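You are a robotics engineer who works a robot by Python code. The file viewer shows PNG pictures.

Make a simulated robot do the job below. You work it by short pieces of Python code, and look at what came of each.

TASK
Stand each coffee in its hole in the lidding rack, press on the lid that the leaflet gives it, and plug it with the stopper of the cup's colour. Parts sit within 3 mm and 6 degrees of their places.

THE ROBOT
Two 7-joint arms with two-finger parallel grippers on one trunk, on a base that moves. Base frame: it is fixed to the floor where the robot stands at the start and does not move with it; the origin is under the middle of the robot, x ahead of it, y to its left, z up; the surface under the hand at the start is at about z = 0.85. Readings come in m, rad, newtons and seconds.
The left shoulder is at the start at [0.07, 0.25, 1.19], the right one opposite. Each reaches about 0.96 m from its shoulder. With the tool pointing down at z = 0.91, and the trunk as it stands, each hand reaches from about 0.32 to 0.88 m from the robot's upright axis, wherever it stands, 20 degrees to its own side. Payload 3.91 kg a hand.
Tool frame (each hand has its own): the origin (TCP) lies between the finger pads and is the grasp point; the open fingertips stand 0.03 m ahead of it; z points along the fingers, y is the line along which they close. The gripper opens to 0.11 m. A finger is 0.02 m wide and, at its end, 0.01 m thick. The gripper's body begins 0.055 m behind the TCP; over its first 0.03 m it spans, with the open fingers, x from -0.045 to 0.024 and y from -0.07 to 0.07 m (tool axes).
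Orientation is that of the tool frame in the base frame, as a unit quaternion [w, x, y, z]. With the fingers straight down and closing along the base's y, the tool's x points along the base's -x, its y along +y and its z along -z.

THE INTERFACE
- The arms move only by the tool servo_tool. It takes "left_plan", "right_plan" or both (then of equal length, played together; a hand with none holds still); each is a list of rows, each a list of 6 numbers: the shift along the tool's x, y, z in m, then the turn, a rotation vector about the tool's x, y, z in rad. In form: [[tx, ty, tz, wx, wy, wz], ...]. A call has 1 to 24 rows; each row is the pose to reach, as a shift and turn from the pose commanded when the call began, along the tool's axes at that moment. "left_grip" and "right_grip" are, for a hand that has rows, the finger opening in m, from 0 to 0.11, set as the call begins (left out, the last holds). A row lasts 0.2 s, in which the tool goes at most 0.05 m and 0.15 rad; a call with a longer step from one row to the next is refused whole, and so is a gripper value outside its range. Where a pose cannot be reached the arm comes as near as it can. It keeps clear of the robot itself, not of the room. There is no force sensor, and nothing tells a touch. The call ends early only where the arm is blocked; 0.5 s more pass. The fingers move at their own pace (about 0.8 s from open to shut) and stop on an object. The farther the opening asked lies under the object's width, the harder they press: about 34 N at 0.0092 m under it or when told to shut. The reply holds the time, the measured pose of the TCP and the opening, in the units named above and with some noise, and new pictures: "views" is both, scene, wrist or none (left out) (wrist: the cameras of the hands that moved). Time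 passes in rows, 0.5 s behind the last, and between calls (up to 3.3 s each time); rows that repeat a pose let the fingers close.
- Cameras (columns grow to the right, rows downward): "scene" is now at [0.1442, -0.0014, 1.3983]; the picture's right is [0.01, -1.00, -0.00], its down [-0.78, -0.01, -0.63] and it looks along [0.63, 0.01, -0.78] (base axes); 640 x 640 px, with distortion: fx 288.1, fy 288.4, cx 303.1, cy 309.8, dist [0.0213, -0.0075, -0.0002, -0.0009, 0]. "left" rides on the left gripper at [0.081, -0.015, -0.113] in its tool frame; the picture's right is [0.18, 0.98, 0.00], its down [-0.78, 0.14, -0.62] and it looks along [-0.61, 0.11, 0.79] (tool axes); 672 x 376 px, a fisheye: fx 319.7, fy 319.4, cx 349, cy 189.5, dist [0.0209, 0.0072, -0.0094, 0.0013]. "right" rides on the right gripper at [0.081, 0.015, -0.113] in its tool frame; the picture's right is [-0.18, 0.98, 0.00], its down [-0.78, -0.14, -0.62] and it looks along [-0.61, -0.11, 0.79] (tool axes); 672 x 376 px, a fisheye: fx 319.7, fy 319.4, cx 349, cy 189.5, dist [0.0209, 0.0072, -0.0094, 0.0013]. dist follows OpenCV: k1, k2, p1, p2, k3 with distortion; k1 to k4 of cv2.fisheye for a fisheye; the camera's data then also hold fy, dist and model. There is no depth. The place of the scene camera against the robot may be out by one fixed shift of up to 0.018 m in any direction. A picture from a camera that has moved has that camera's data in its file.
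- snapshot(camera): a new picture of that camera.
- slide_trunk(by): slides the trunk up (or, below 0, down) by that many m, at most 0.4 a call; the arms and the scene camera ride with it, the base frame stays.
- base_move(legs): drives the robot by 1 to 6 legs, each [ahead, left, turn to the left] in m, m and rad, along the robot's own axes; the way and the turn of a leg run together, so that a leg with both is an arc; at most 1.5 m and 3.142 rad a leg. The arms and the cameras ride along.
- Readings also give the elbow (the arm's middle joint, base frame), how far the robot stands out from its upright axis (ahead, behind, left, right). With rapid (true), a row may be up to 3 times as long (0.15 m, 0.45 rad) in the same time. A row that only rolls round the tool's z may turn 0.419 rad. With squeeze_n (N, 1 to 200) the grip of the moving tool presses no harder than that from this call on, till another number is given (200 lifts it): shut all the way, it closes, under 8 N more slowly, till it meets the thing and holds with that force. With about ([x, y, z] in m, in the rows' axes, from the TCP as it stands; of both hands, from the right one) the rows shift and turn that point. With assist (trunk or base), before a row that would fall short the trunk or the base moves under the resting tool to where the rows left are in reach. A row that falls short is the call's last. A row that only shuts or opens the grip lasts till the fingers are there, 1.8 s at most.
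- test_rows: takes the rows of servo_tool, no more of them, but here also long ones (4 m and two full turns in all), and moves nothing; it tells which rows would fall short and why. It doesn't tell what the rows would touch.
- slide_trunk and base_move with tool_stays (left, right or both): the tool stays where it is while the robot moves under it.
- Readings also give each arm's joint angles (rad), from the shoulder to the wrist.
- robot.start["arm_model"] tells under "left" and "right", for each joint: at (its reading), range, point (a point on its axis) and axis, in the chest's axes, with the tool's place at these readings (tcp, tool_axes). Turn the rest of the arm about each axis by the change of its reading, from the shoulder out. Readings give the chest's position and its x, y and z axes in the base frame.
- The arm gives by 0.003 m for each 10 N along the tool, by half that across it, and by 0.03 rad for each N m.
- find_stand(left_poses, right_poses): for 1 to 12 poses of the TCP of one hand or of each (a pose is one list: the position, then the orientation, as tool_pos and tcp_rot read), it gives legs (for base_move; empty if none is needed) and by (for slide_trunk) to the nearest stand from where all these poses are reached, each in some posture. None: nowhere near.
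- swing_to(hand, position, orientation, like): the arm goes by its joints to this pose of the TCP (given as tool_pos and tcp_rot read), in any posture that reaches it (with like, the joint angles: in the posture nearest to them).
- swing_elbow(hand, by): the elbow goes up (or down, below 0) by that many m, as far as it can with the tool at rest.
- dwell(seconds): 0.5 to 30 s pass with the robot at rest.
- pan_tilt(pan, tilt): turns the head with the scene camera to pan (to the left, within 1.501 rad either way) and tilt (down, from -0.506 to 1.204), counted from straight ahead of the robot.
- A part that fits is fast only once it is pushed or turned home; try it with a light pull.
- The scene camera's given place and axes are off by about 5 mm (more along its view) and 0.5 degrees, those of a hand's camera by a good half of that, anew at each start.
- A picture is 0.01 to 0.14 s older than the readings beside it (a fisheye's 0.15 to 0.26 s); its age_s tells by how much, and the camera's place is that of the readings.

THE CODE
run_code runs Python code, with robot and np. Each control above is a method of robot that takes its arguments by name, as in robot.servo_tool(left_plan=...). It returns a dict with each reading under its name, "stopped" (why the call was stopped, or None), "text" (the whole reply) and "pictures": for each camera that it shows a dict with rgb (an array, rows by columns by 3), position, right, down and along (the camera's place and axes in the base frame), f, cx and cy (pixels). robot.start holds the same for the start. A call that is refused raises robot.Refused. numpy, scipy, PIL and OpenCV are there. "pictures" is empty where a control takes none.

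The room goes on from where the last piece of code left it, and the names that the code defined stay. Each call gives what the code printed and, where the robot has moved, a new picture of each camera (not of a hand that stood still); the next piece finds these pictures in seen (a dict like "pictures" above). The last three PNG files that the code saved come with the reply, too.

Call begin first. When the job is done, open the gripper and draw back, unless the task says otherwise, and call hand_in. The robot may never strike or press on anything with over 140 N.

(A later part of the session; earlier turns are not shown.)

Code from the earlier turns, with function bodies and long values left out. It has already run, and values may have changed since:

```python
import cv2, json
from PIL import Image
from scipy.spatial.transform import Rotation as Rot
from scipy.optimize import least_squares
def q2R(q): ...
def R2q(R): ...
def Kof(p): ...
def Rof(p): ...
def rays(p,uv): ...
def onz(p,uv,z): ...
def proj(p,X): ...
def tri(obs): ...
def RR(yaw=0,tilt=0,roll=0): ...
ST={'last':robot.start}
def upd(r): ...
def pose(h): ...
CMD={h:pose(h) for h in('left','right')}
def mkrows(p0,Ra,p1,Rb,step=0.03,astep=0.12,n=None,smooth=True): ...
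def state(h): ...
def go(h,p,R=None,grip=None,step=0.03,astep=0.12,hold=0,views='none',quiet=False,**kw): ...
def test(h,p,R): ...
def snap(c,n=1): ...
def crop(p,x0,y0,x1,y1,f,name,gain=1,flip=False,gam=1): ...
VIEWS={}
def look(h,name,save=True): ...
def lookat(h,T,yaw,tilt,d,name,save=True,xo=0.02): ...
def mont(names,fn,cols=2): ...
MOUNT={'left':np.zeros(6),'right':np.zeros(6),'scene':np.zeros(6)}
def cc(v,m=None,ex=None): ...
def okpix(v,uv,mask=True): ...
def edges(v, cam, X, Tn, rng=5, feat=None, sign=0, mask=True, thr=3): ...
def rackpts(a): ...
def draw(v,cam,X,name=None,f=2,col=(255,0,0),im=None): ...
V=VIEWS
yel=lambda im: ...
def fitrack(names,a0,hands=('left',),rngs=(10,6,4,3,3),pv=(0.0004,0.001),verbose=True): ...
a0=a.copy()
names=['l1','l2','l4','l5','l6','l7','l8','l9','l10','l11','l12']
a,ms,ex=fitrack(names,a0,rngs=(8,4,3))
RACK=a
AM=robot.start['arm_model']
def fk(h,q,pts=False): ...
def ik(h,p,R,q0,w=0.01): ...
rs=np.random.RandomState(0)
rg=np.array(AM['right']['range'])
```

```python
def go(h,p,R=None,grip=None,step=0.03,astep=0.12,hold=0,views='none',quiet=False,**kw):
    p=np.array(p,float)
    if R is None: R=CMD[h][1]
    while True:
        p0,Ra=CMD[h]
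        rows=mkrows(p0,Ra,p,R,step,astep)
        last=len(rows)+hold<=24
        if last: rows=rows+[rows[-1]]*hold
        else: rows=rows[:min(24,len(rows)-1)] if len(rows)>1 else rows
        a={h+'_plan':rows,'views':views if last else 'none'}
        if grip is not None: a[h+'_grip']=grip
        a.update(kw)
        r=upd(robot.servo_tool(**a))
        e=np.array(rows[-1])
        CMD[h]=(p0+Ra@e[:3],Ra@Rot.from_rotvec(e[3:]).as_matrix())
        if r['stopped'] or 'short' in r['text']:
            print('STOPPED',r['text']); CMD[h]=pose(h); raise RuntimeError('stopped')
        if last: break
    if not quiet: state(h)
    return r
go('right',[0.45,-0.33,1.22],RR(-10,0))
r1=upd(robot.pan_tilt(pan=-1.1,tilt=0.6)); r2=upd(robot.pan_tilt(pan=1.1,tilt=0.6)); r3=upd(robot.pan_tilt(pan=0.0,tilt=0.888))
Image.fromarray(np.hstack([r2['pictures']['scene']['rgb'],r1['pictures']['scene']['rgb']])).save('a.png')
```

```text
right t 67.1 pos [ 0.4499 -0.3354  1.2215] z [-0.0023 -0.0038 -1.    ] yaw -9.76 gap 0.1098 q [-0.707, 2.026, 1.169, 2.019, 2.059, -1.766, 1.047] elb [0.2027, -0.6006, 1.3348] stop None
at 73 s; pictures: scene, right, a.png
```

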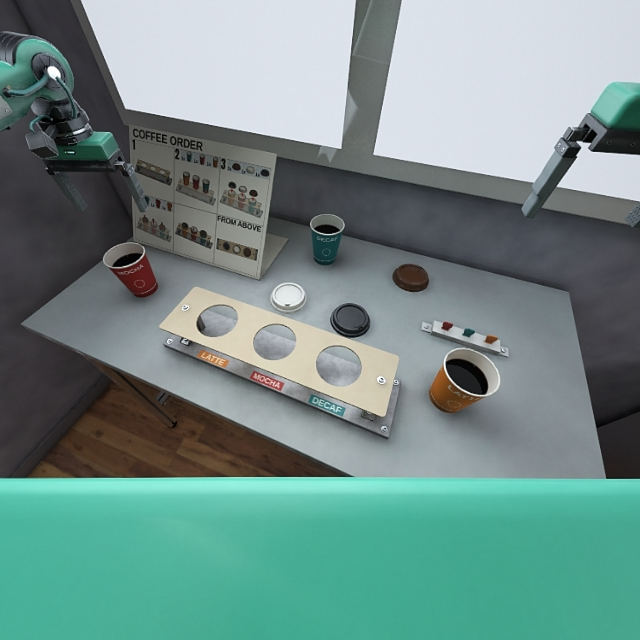

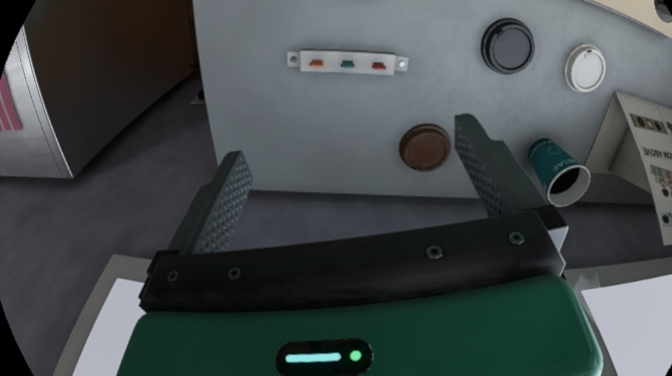

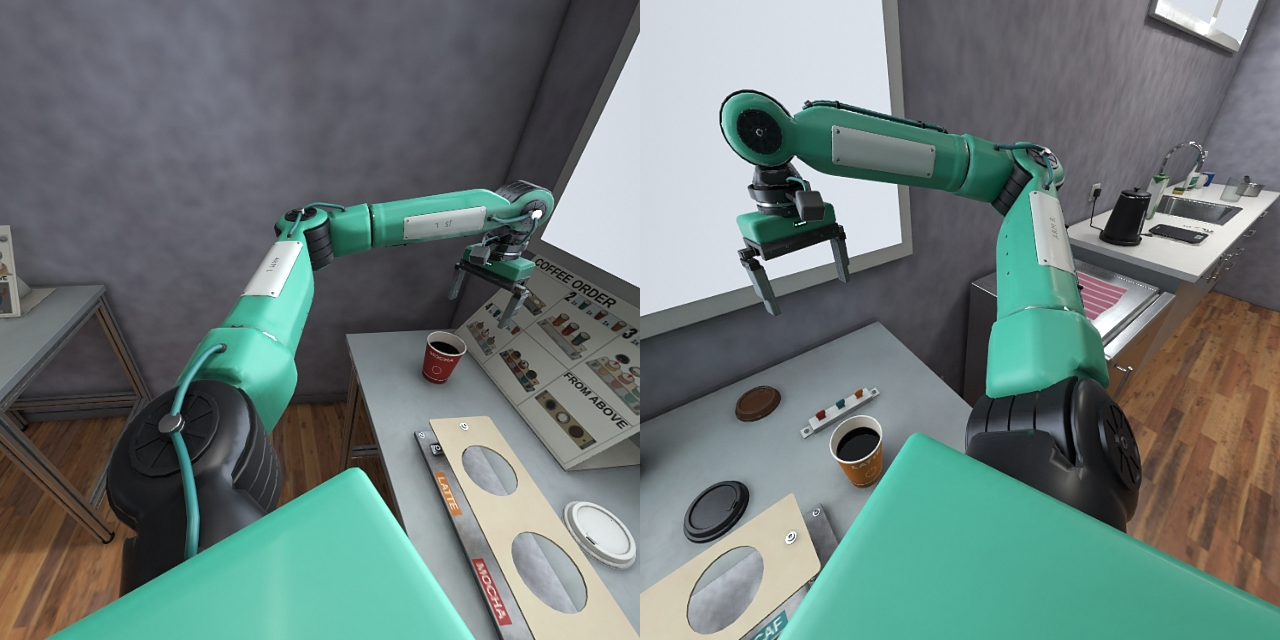

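```python
tp=np.array([0.48,-0.40,1.20]);tR=RR(-10,0)
q,e=ik('right',tp,tR,np.array([1.9,1.12,-1.5,2.0,1.86,-1.8,1.3]));print(q,e)
try:
    r=upd(robot.swing_to(hand='right',position=list(tp),orientation=R2q(tR),like=list(q))); print(r['text'])
    CMD['right']=(tp,tR)
except robot.Refused as e: print(e)
r2=upd(robot.pan_tilt(pan=1.5,tilt=0.45)); r3=upd(robot.pan_tilt(pan=0.0,tilt=0.888))
Image.fromarray(r2['pictures']['scene']['rgb']).save('a.png')
```

```text
[ 1.9419  1.2243 -1.4714  1.9027  1.8522 -1.9464  0.9138] 2.4974257505124654e-05
time_s: 80.2
left_tool_pos: [0.6496, 0.3887, 1.1057]
left_tcp_rot: [0.001, 0.001, 1.0, 0.002]
left_finger_gap: 0.1102
left_joint angles: [1.754, 0.93, -1.573, 1.459, -1.482, 1.724, -2.608]
left_elbow: [0.3199, 0.5621, 1.2375]
right_tool_pos: [0.4806, -0.4004, 1.2007]
right_tcp_rot: [0.001, 0.09, 0.996, 0.002]
right_finger_gap: 0.1098
right_joint angles: [1.934, 1.225, -1.454, 1.916, 1.857, -1.948, 0.934]
right_elbow: [0.2143, -0.6202, 1.2482]
trunk travel left (down, up): [-0.625, 0.315]
robot x, y, heading: [-0.0015, 0.005, -0.005]
stands out: [0.703, 0.29, 0.629, 0.695]
chest position: [0.0048, 0.0006, 1.1911]
chest axes: [[1.0, 0.0, -0.0035], [0.0, 1.0, 0.0002], [0.0035, -0.0002, 1.0]]
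head pan, tilt: [0.0, 0.887]
at 84 s; pictures: scene, right, a.png
```

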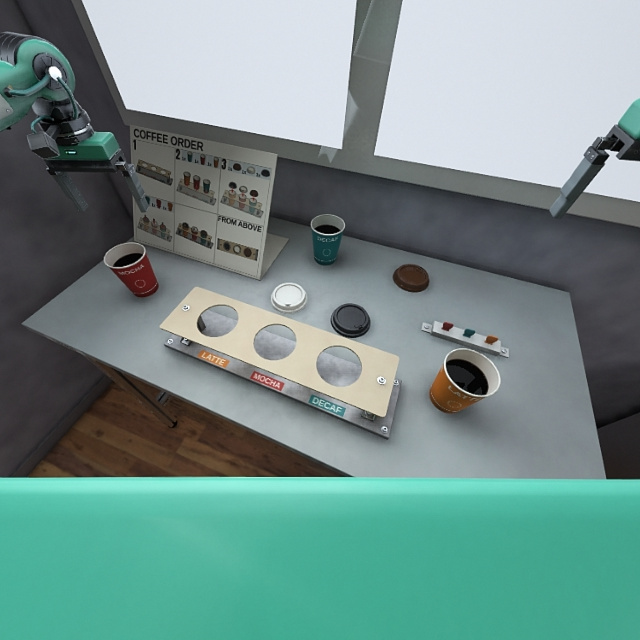

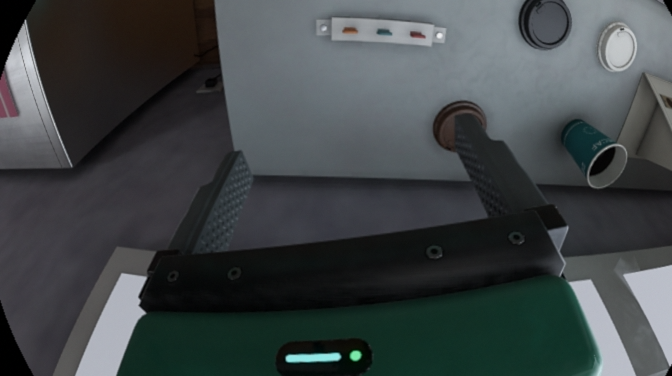

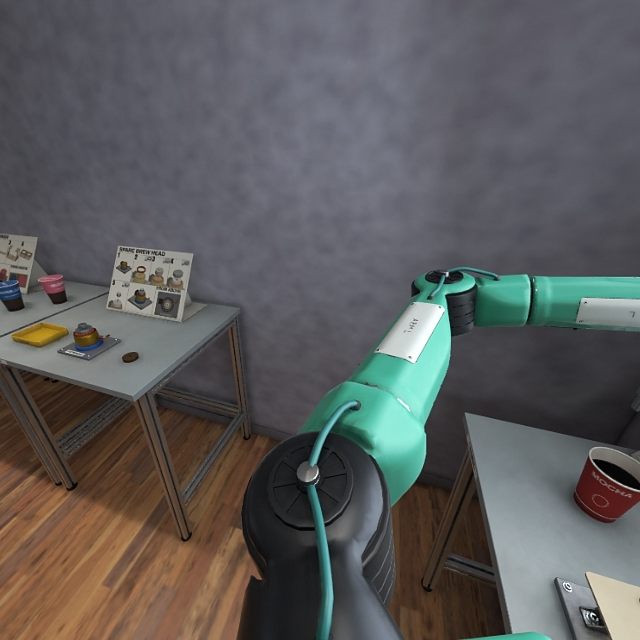

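```python
go('right',[0.44,-0.15,1.12],RR(-10,0))
lookat('right',[0.40,0.0,0.936],-23,0,0.15,'r7',False); state('right')
lookat('right',[0.40,0.0,0.936],20,-12,0.13,'r8',False); state('right')
lookat('right',[0.40,0.0,0.936],70,0,0.13,'r9',False); state('right')
lookat('right',[0.43,0.07,0.936],20,15,0.13,'r10',False); state('right')
lookat('right',[0.46,0.15,0.936],-23,0,0.10,'r11',False); state('right')
lookat('right',[0.43,0.07,0.936],-80,0,0.13,'r12',False); state('right')
mont(['r7','r8','r9','r10','r11','r12'],'a.png')
names=['l1','l2','l4','l5','l6','l7','l8','l9','l10','l11','l12','r3','r6','r7','r8','r9','r10','r11','r12']
a,ms,ex=fitrack(names,RACK,hands=('left','right'),rngs=(10,6,3,3))
```

```text
right t 86.9 pos [ 0.44   -0.1502  1.1197] z [ 0.0002  0.002  -1.    ] yaw -9.76 gap 0.1098 q [1.852, 0.763, -1.529, 2.169, 1.869, -1.648, 1.593] elb [0.36, -0.514, 1.2757] stop None
r7 [ 0.4184 -0.0078  1.086 ] [-0.001   0.0007  0.0013] [-0.2017  0.158   0.043 ]
right t 89.0 pos [ 0.4174 -0.0071  1.0873] z [-0.0028 -0.0035 -1.    ] yaw -22.96 gap 0.1098 q [1.836, 0.374, -1.58, 2.068, 1.826, -1.534, 2.091] elb [0.4377, -0.3768, 1.2895] stop None
r8 [0.4438 0.0159 1.059 ] [0.0008 0.0005 0.0001] [-0.1942 -0.0223  0.1761]
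right t 91.9 pos [0.4446 0.0164 1.0591] z [-0.1948 -0.075  -0.978 ] yaw 20.18 gap 0.1098 q [1.696, 0.279, -1.553, 1.85, 1.894, -1.662, 1.232] elb [0.4561, -0.3401, 1.2394] stop None
r9 [0.4068 0.0188 1.066 ] [ 0.0001 -0.0006 -0.0001] [-0.0376  0.2534 -0.1098]
right t 94.5 pos [0.4069 0.0182 1.0659] z [-0.0044 -0.0007 -1.    ] yaw 69.89 gap 0.1098 q [1.677, 0.3, -1.478, 2.059, 1.719, -1.632, 0.548] elb [0.4548, -0.3499, 1.2338] stop None
r10 [0.4165 0.0651 1.0667] [-0.0005 -0.0003 -0.0014] [-0.1532  0.2756  0.1901]
right t 96.9 pos [0.416  0.0648 1.0653] z [ 0.2383  0.0867 -0.9673] yaw 20.19 gap 0.1098 q [1.721, 0.206, -1.525, 2.086, 1.475, -1.553, 1.534] elb [0.4585, -0.3133, 1.2508] stop None
r11 [0.4784 0.1422 1.036 ] [-0.0004  0.0014 -0.0013] [0.    0.    0.043]
right t 99.3 pos [0.478  0.1436 1.0347] z [ 0.  0. -1.] yaw -22.96 gap 0.1098 q [1.628, -0.002, -1.541, 1.609, 1.625, -1.595, 2.014] elb [0.4674, -0.2312, 1.2166] stop None
r12 [0.4335 0.0503 1.066 ] [ 0.0005 -0.0002  0.0017] [-0.1474 -0.1757  0.0659]
right t 102.8 pos [0.434  0.0501 1.0677] z [ 0.0031 -0.0026 -1.    ] yaw -79.93 gap 0.1098 q [2.059, 0.185, -1.862, 1.932, 1.969, -1.243, 3.004] elb [0.4241, -0.3039, 1.3679] stop None
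rack [ 0.426   0.0648  0.9382 -0.4027  0.1278  0.0406  0.2256  0.0604  0.0601] yaw -23.07028579301855
left [1.7494 2.0894 2.0944] [-0.1062 -0.0376 -0.2777]
right [ 2.2375 -2.0036  0.0456] [ 0.0106 -0.3161  0.2757]
l1 144 0.1 [ 0.06 -0.87 -0.3 ] [-0.04 -0.   -0.01]
l2 180 0.1 [-0.65 -0.14  0.82] [-0.02  0.04 -0.  ]
l4 202 0.13 [-0.19  0.1  -0.95] [ 0.03  0.03 -0.12]
l5 203 0.13 [ 0.13 -0.27  0.3 ] [-0.01 -0.01 -0.05]
l6 123 0.12 [ 0.26 -0.12 -0.2 ] [-0.02 -0.01 -0.01]
l7 179 0.18 [-0.08  0.29 -0.19] [0.03 0.   0.04]
l8 115 0.11 [-0.04  0.31  0.22] [ 0.03 -0.    0.01]
l9 132 0.14 [-0.1   0.17  0.12] [0.03 0.   0.03]
l10 112 0.18 [ 0.06 -0.77  0.18] [-0.   -0.02  0.04]
l11 216 0.2 [ 1.27 -0.15  0.14] [-0.05 -0.01  0.04]
l12 122 0.21 [ 0.37 -0.01 -0.16] [ 0.01 -0.02 -0.02]
r3 177 0.12 [ 0.01 -0.32  1.05] [ 0.   -0.02 -0.03]
r6 196 0.11 [ 0.56 -0.38 -0.22] [-0.08 -0.03 -0.04]
r7 202 0.14 [-0.23  0.82 -0.09] [0.03 0.05 0.09]
r8 159 0.12 [ 0.14  0.5  -0.03] [ 0.05 -0.02  0.01]
r9 131 0.16 [-0.01  0.08 -0.48] [-0.03  0.01  0.04]
r10 176 0.11 [-0.45  0.92 -0.16] [0.12 0.03 0.  ]
r11 228 0.19 [-0.01 -0.23  0.11] [-0.02  0.01 -0.11]
r12 128 0.17 [-0.55  0.25  0.22] [-0.01  0.06  0.01]
at 103 s; pictures: scene, right, r11.png, r12.png, a.png
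```

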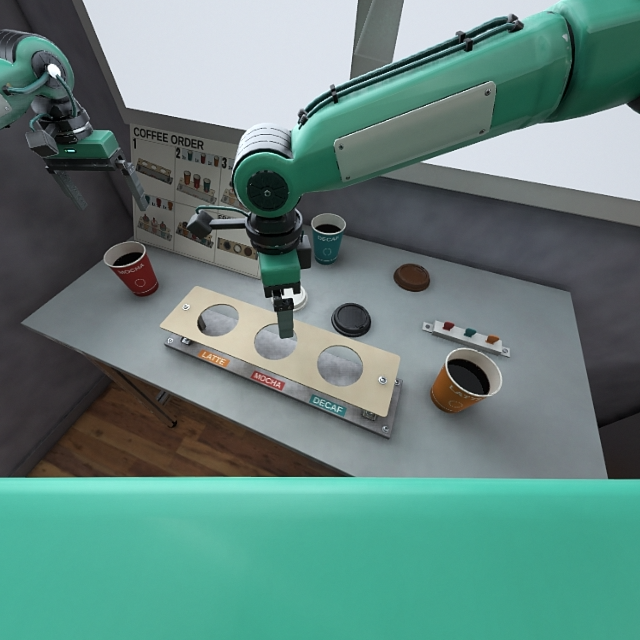

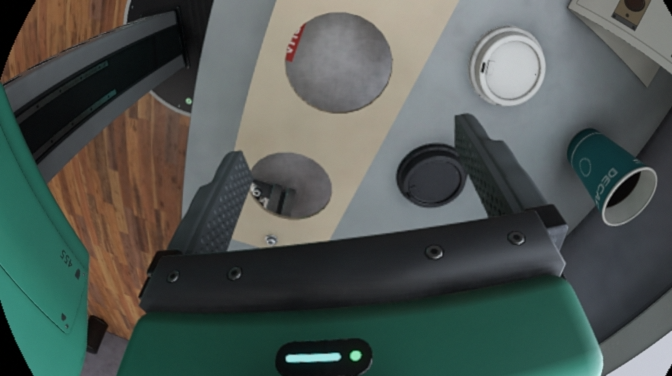

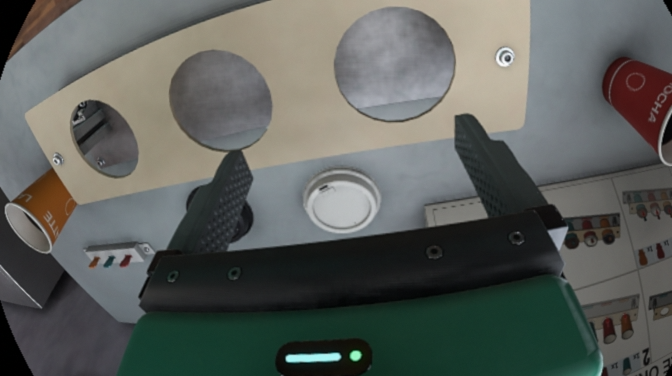

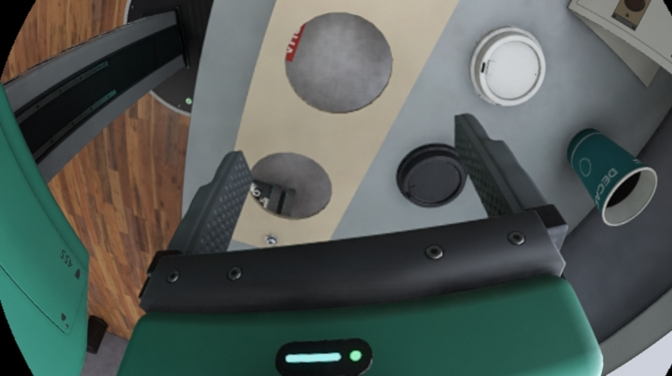

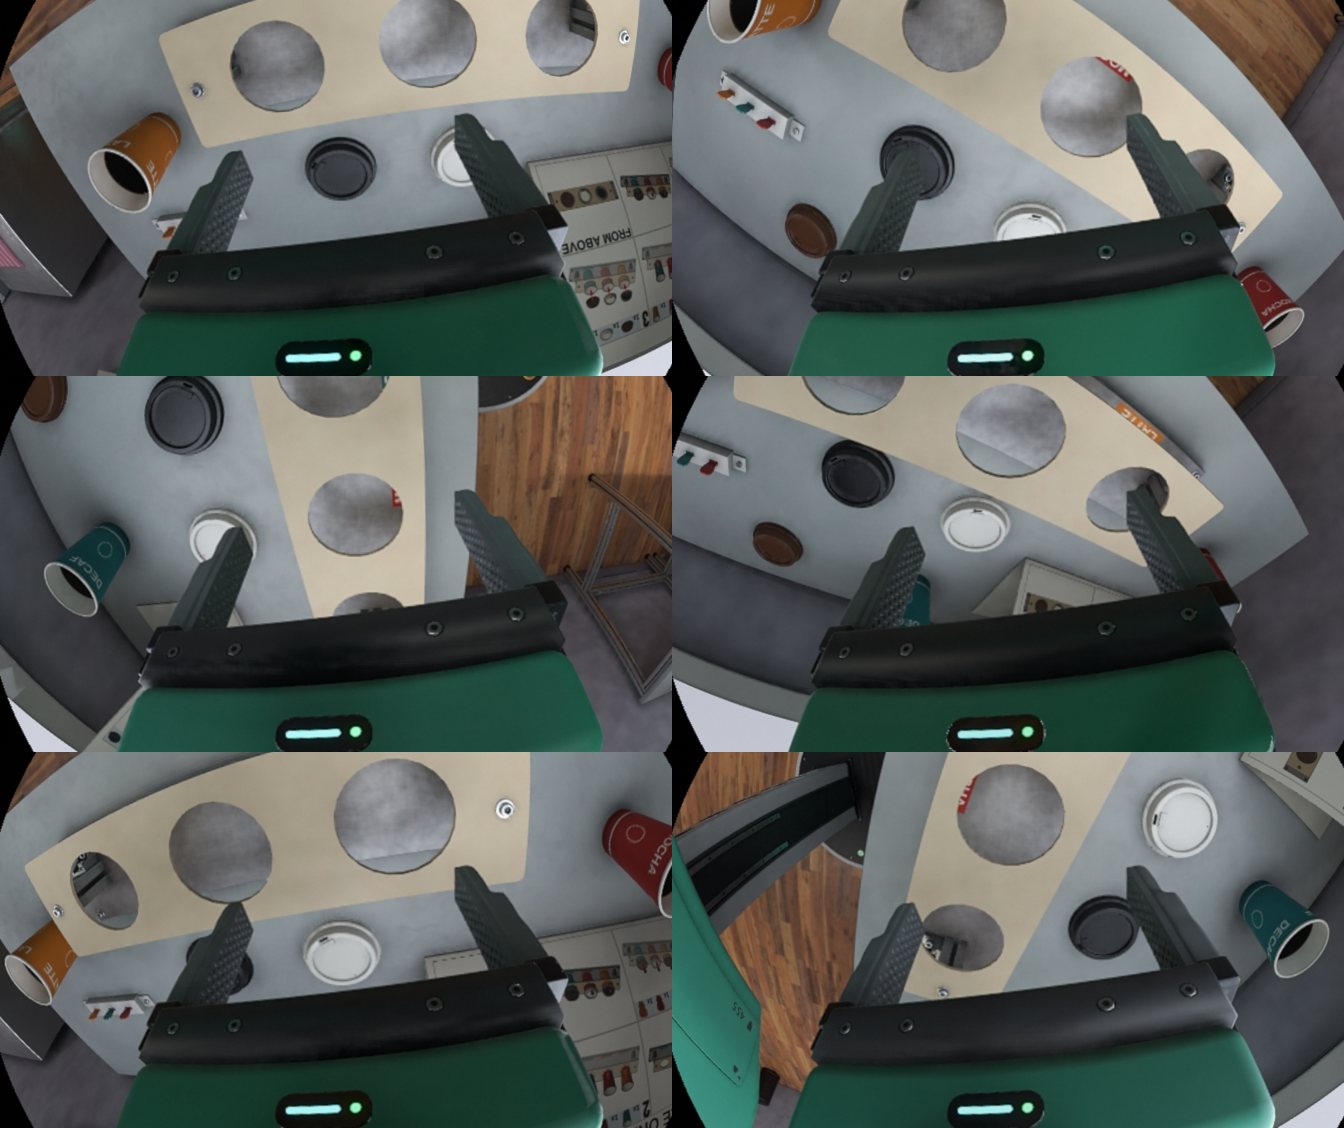

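```python
for h in('left','right'): MOUNT[h]=ms[h]
RACK=a; EX={n:e for n,e in zip(names,ex)}
def cam(n): return cc(V[n],None,EX.get(n))
go('right',[0.55,-0.02,1.10],RR(-23,0),quiet=True)
lookat('right',[0.76,-0.06,0.975],-10,10,0.12,'r13',False)
lookat('right',[0.69,-0.275,0.865],-23,0,0.12,'r14',False)
go('right',[0.60,-0.30,1.02],RR(-23,0),quiet=True)
lookat('right',[0.49,-0.35,0.885],-23,0,0.09,'r15',False)
state('right')
mont(['r13','r14','r15'],'a.png')
```

```text
r13 [ 0.7589 -0.0598  1.0966] [-0.0019 -0.0015 -0.0004] [-0.0164  0.2065 -0.1434]
r14 [ 0.7084 -0.2828  0.985 ] [-0.0003 -0.0001 -0.0005] [ 0.0894 -0.1351  0.043 ]
r15 [ 0.5084 -0.3578  0.975 ] [-0.0003  0.0017  0.0011] [ 0.0894 -0.1351  0.043 ]
right t 114.5 pos [ 0.5081 -0.3561  0.9761] z [ 0.0024  0.0016 -1.    ] yaw -22.96 gap 0.1098 q [1.831, 1.166, -1.953, 2.012, 1.599, -1.396, 1.225] elb [0.2401, -0.6098, 1.2313] stop None
at 115 s; pictures: scene, right, r14.png, r15.png, a.png
```

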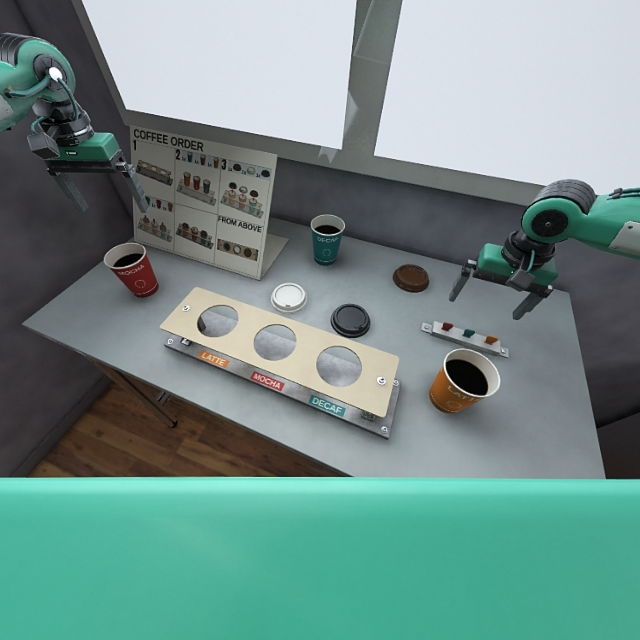

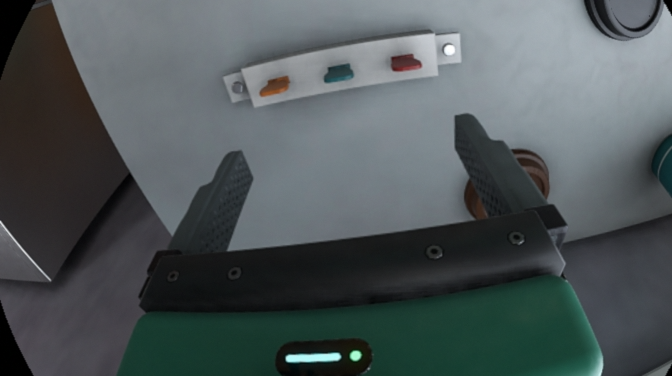

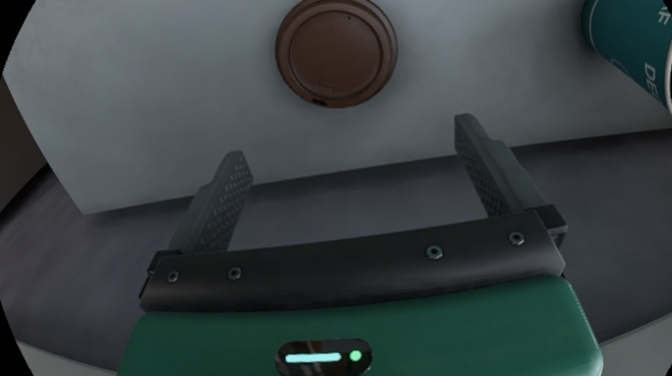

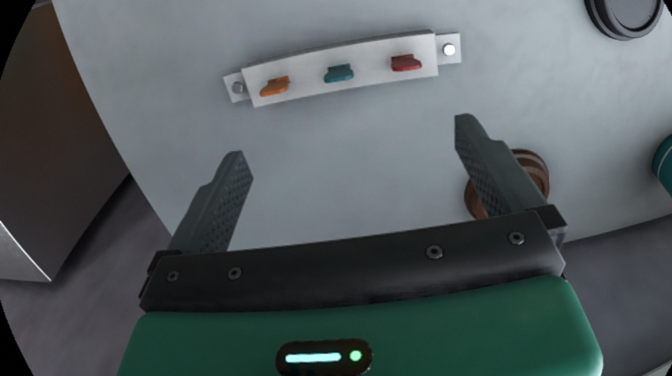

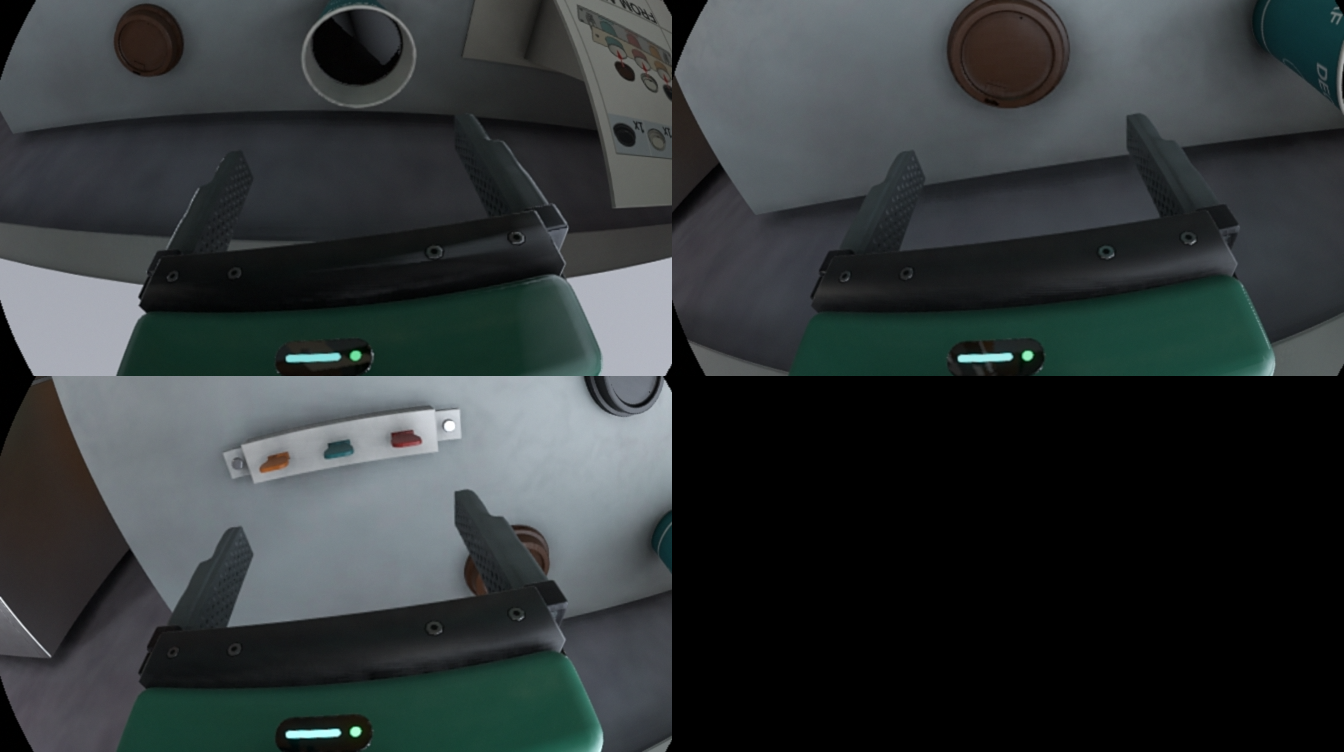

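```python
def circ(c,r,n=72,nv=None):
    th=np.linspace(0,2*np.pi,n,endpoint=False); e=np.c_[np.cos(th),np.sin(th),0*th]
    if nv is not None:
        e=Rot.from_rotvec([nv[0],nv[1],0]).apply(e)
    return np.array(c)+r*e,e
lum=lambda im:im.mean(2)
def fitcirc(names,c0,r0,feat=lum,sign=-1,rngs=(8,5,3,2),fix={},sel=None,mask=True,verbose=True,thr=2):
    x=np.r_[c0,r0].astype(float)
    for k,v in fix.items(): x[k]=v
    fr=[i for i in range(4) if i not in fix]
    cams={n:cam(n) for n in names}
    for rng in rngs:
        X,N=circ(x[:3],x[3]); E={}
        for n in names:
            I,u,nn=edges(V[n],cams[n],X,N,rng,feat,sign,mask,thr)
            if sel is not None:
                k=sel(cams[n],X[I],N[I]); I,u,nn=I[k],u[k],nn[k]
            E[n]=(I,u,nn)
        def res(y,sep=False):
            z=x.copy();z[fr]=y; X,_=circ(z[:3],z[3])
            o=[((proj(cams[n],X[E[n][0]])-E[n][1])*E[n][2]).sum(1) if len(E[n][0]) else np.zeros(0) for n in names]
            return o if sep else np.concatenate(o)
        so=least_squares(res,x[fr],loss='cauchy',f_scale=0.7 if rng<5 else 2,x_scale=1e-3); x[fr]=so.x
    if verbose: print(x,[(n,len(o),round(float(np.median(np.abs(o))),2) if len(o) else None) for n,o in zip(names,res(so.x,True))])
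    return x
def tile(names,X,fn,half=70,f=3,cols=4,gain=1.3,cen=None):
    ims=[]
    for n in names:
        c=cam(n); u=proj(c,X); m=(u.mean(0) if cen is None else proj(c,cen)[0]).round().astype(int)
        im=np.pad(np.clip(V[n]['rgb']*gain,0,255).astype(np.uint8),((400,400),(400,400),(0,0)))
        x0,y0=m[0]-half,m[1]-half
        im=cv2.resize(im[y0+400:y0+400+2*half,x0+400:x0+400+2*half],None,fx=f,fy=f,interpolation=cv2.INTER_CUBIC)
        for p in u: 
            q=((p-[x0,y0]+.5)*f-.5).round().astype(int)
            if 0<=q[0]<im.shape[1]-1 and 0<=q[1]<im.shape[0]-1: im[q[1]:q[1]+2,q[0]:q[0]+2]=(0,255,0)
        cv2.putText(im,n,(4,14),0,.5,(255,255,0)); ims.append(im)
    cols=min(cols,len(ims))
    while len(ims)%cols: ims.append(ims[0]*0)
    out=np.vstack([np.hstack(ims[i:i+cols]) for i in range(0,len(ims),cols)])
    if fn: Image.fromarray(out).save(fn)
    return out
la0=tri([(cam('r1'),(356,49)),(cam('r3'),(144,472-376)),(cam('l2'),(83,60)),(cam('r7'),(120,182))]);print(la0)
mo0=tri([(cam('l13'),(385,70)),(cam('l1'),(600,149)),(cam('l4'),(630,174))]);print(mo0)
de0=tri([(cam('r13'),(358,55)),(cam('r12'),(630,196)),(cam('r9'),(72,590-376)),(cam('l12'),(583,238))]);print(de0)
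nl=['r1','r3','l2','r7'];nm=['l13','l1','l4','l11'];nd=['r13','r12','r9','l12']
LA=fitcirc(nl,la0[0],.045,rngs=(4,3,2));MO=fitcirc(nm,mo0[0],.045,rngs=(4,3,2));DE=fitcirc(nd,de0[0],.045,rngs=(4,3,2))
Image.fromarray(np.vstack([tile(n,circ(c[:3],c[3])[0],None,half=65) for n,c in((nl,LA),(nm,MO),(nd,DE))])).save('a.png')
```

```text
(array([ 0.3518, -0.2696,  0.96  ]), [0.5060049098989986, 2.740824800029597, 0.888480234767285, 1.7163074366224746])
(array([0.6425, 0.4191, 0.9615]), [0.13712885812780487, 0.5020378304518781, 0.5002806404122069])
(array([ 0.7609, -0.0501,  0.9619]), [0.3685087546110829, 0.4249279022864412, 0.5013977280776724, 0.8214902978487733])
[ 0.3524 -0.2707  0.9625  0.0444] [('r1', 60, 0.2), ('r3', 72, 0.19), ('l2', 72, 0.2), ('r7', 72, 0.37)]
[0.6436 0.4194 0.9629 0.0445] [('l13', 72, 0.42), ('l1', 72, 0.28), ('l4', 72, 0.38), ('l11', 72, 0.53)]
[ 0.7642 -0.0516  0.9628  0.0449] [('r13', 61, 0.59), ('r12', 72, 0.53), ('r9', 72, 0.44), ('l12', 72, 0.32)]
at 115 s; pictures: a.png
```

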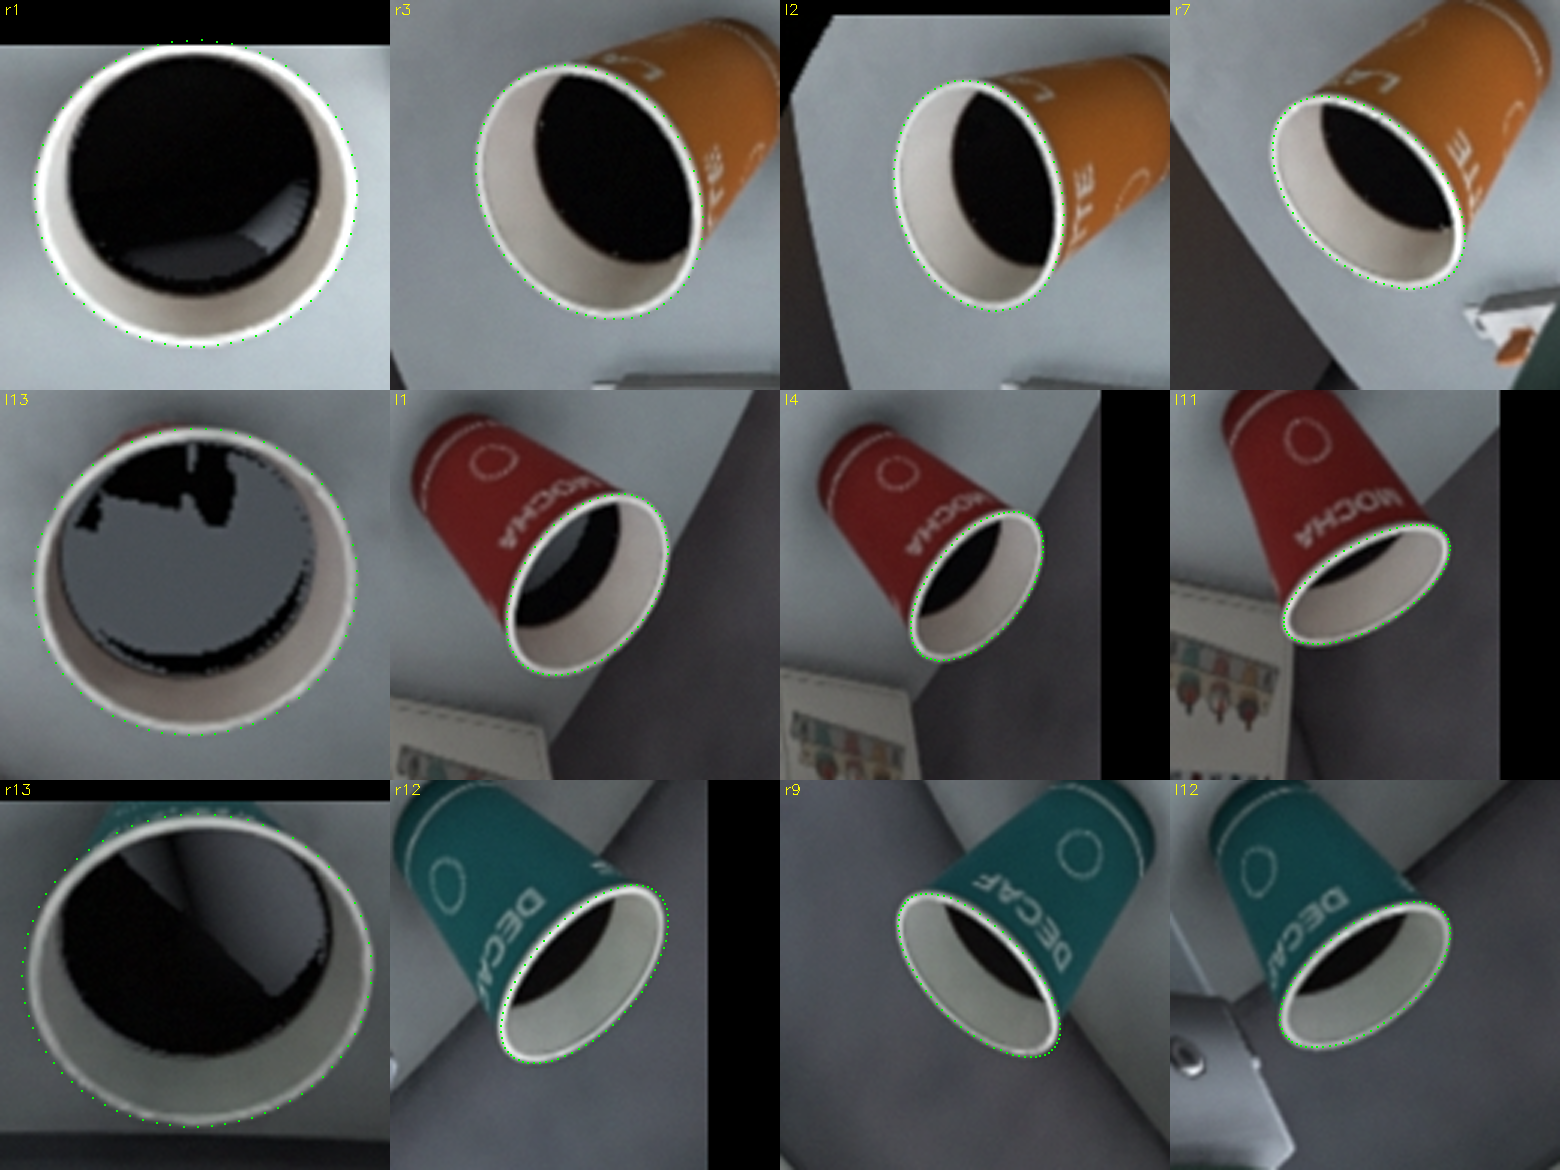

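```python
print('table corner near-left',tri([(cam('l8'),(615,214)),(cam('l13'),(583,19)),(cam('r10'),(1308-672,534-376))]))
print('table corner near-right',tri([(cam('l6'),(26,486-376)),(cam('r7'),(11,66))]))
print('table corner far-right',tri([(cam('r14'),(84,214)),(cam('r15'),(210,280)),(cam('r5'),(103,235)),(cam('l3'),(40,190))][0:1]+[(cam('r5'),(103,235)),(cam('l3'),(40,190))]))
wl=['l3','l6','l10','l12','r12','r11','l1','l2']
w0=tri([(cam('l3'),(425,62)),(cam('l10'),(187,37)),(cam('r12'),(509,66)),(cam('l6'),(538,126))]);print(w0)
tile(wl,w0[0][None],'a.png',half=48,f=4,gain=1.0)
bl=['l3','l6','l8','r3','r9','r5','l12','r1']
b0=tri([(cam('l3'),(275,30)),(cam('l6'),(408,159)),(cam('r9'),(184,39)),(cam('r3'),(371,140))]);print(b0)
tile(bl,b0[0][None],'b.png',half=48,f=4,gain=2);
```

```text
table corner near-left (array([0.5321, 0.671 , 0.8481]), [0.886166072619693, 0.6275796497019868, 0.8376454138706396])
table corner near-right (array([ 0.0498, -0.4561,  0.8276]), [1.3552149630398351, 1.2802408811386259])
table corner far-right (array([ 0.6328, -0.6664,  0.8515]), [0.9152318319111071, 0.22391718693494547, 0.3821273690754696])
(array([0.6062, 0.0486, 0.8573]), [1.9447533010697615, 0.9207500386595647, 0.9425597405553712, 0.5873372210877353])
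(array([ 0.5372, -0.1005,  0.8536]), [0.32539002569949044, 0.4381401772130454, 0.7242707234509358, 0.5869911682002329])
at 115 s; pictures: a.png, b.png
```

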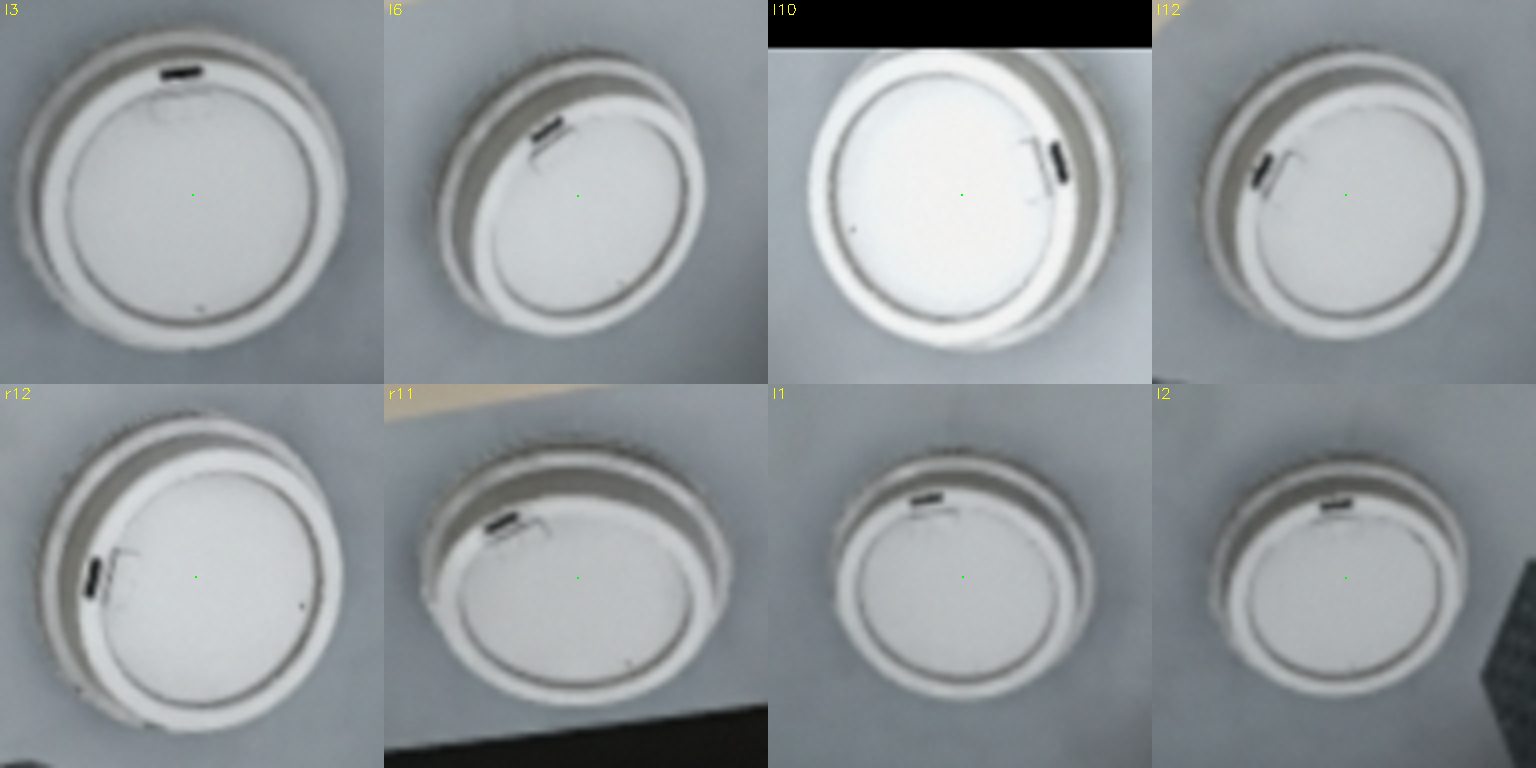

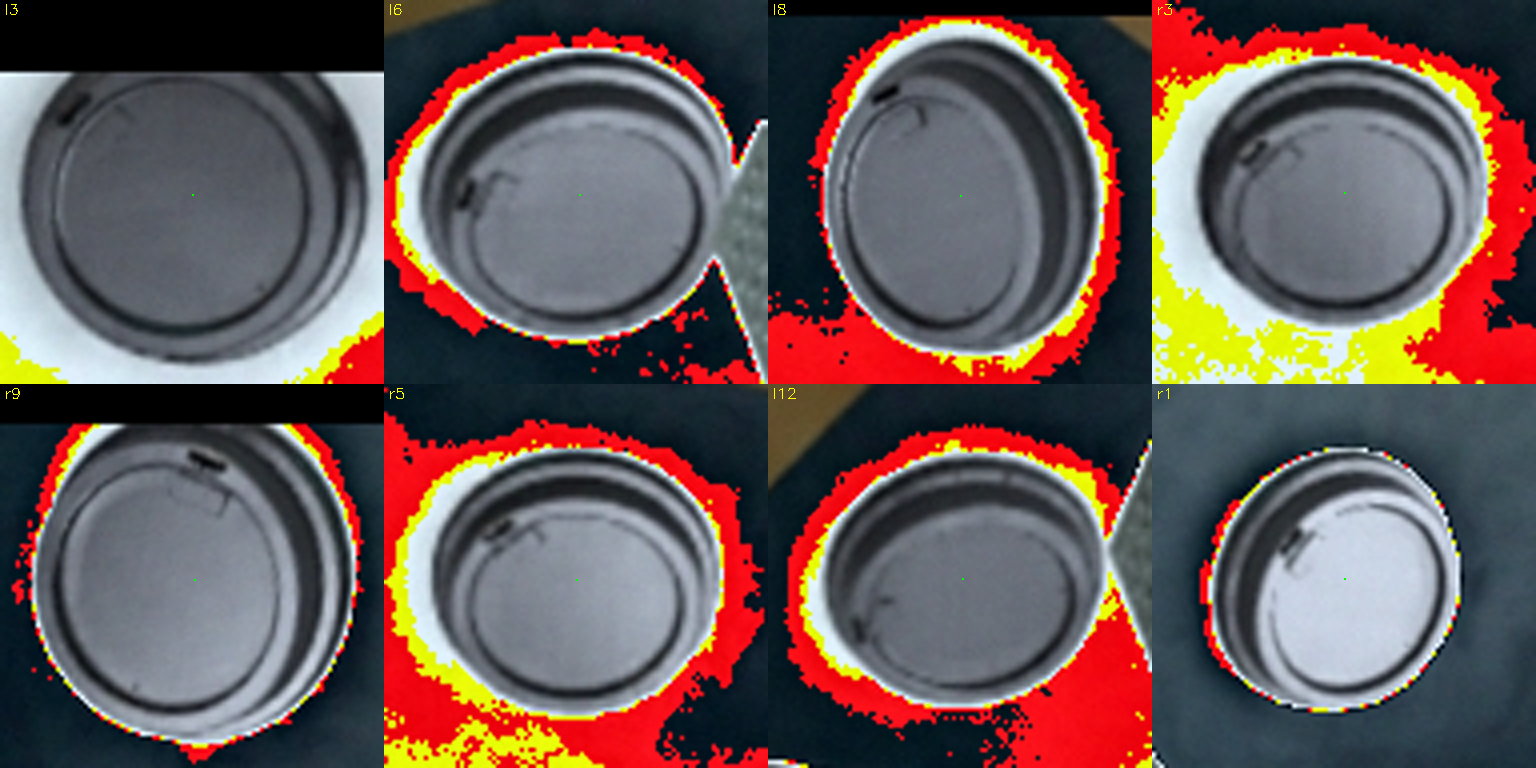

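```python
for n in V: V[n]['rgb']=V[n]['rgb'].astype(np.float32)
_look=look
def look(h,name,save=False):
    r=upd(robot.dwell(seconds=0.5))
    r=robot.snapshot(camera=h)
    p=dict(r['pictures'][h]); p['h']=h; p['tp'],p['tR']=pose(h); p['cmd']=CMD[h]; p['gap']=ST['last'][h+'_finger_gap']
    if save: Image.fromarray(p['rgb']).save(name+'.png')
    p['rgb']=p['rgb'].astype(np.float32); VIEWS[name]=p; EX.pop(name,None)
    return p
def t2p(n,cen,xy,half=48,f=4):
    m=proj(cam(n),cen)[0].round(); xy=np.array(xy,float)%(2*half*f)
    return (xy+.5)/f-.5+m-half
obs=[(cam(n),t2p(n,w0[0],xy)) for n,xy in zip(wl,[(181,73),(547,129),(1059,162),(1262,171),(93,578),(501,523),(926,499),(1336,505)])]
ws,e=tri(obs);print('white slot',ws,np.round(e,2))
obs=[(cam(n),t2p(n,b0[0],xy)) for n,xy in zip(bl,[(73,108),(466,195),(885,95),(1253,153),(207,461),(498,530),(858,630),(1293,541)])]
bs,e=tri(obs);print('black slot',bs,np.round(e,2))
print('slot ends',onz(cam('l3'),[t2p('l3',w0[0],(160,75)),t2p('l3',w0[0],(203,71)),t2p('l3',w0[0],(181,68)),t2p('l3',w0[0],(181,78))],ws[2]))
near=lambda c,X,N:((c['position']-X)*N).sum(1)>0.02
far=lambda c,X,N:((c['position']-X)*N).sum(1)<-0.02
WT=fitcirc(wl,[0.607,0.0485,ws[2]],0.039,rngs=(3,2,2),fix={2:ws[2]})
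WT2=fitcirc(wl,WT[:3],WT[3],rngs=(2,2))
BB=fitcirc(bl,[0.537,-0.1005,0.849],0.046,sign=1,rngs=(3,2,2),sel=near)
Image.fromarray(np.vstack([tile(wl[:4],circ(WT[:3],WT[3])[0],None,half=48,f=4,gain=1),tile(bl[:4],circ(BB[:3],BB[3])[0],None,half=48,f=4,gain=1.8)])).save('a.png')
Image.fromarray(np.vstack([crop(V['l5'],140,0,560,130,3,None),crop(V['l11'],140,0,600,130,3,None)[:,:1260],crop(V['r12'],200,0,620,130,3,None)])).save('b.png')
```

```text
white slot [0.5706 0.0482 0.8694] [0.8  0.08 0.23 0.41 0.14 0.12 0.09 0.25]
black slot [ 0.506  -0.1191  0.8691] [1.05 0.1  0.67 0.44 0.1  0.47 0.03 0.29]
slot ends [[0.5696 0.0424 0.8694]
 [0.5702 0.0535 0.8694]
 [0.5686 0.048  0.8694]
 [0.5712 0.0476 0.8694]]
[0.6071 0.047  0.8694 0.04  ] [('l3', 69, 0.7), ('l6', 71, 0.15), ('l10', 59, 0.17), ('l12', 71, 0.31), ('r12', 70, 0.27), ('r11', 72, 0.33), ('l1', 72, 0.3), ('l2', 72, 0.27)]
[0.6077 0.0469 0.8686 0.0401] [('l3', 70, 0.74), ('l6', 72, 0.2), ('l10', 59, 0.18), ('l12', 71, 0.33), ('r12', 71, 0.28), ('r11', 70, 0.22), ('l1', 71, 0.25), ('l2', 71, 0.24)]
[ 0.5393 -0.1021  0.8492  0.0471] [('l3', 9, 0.25), ('l6', 29, 0.09), ('l8', 26, 0.09), ('r3', 28, 0.19), ('r9', 18, 0.12), ('r5', 29, 0.52), ('l12', 30, 0.25), ('r1', 31, 0.16)]
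at 115 s; pictures: a.png, b.png
```

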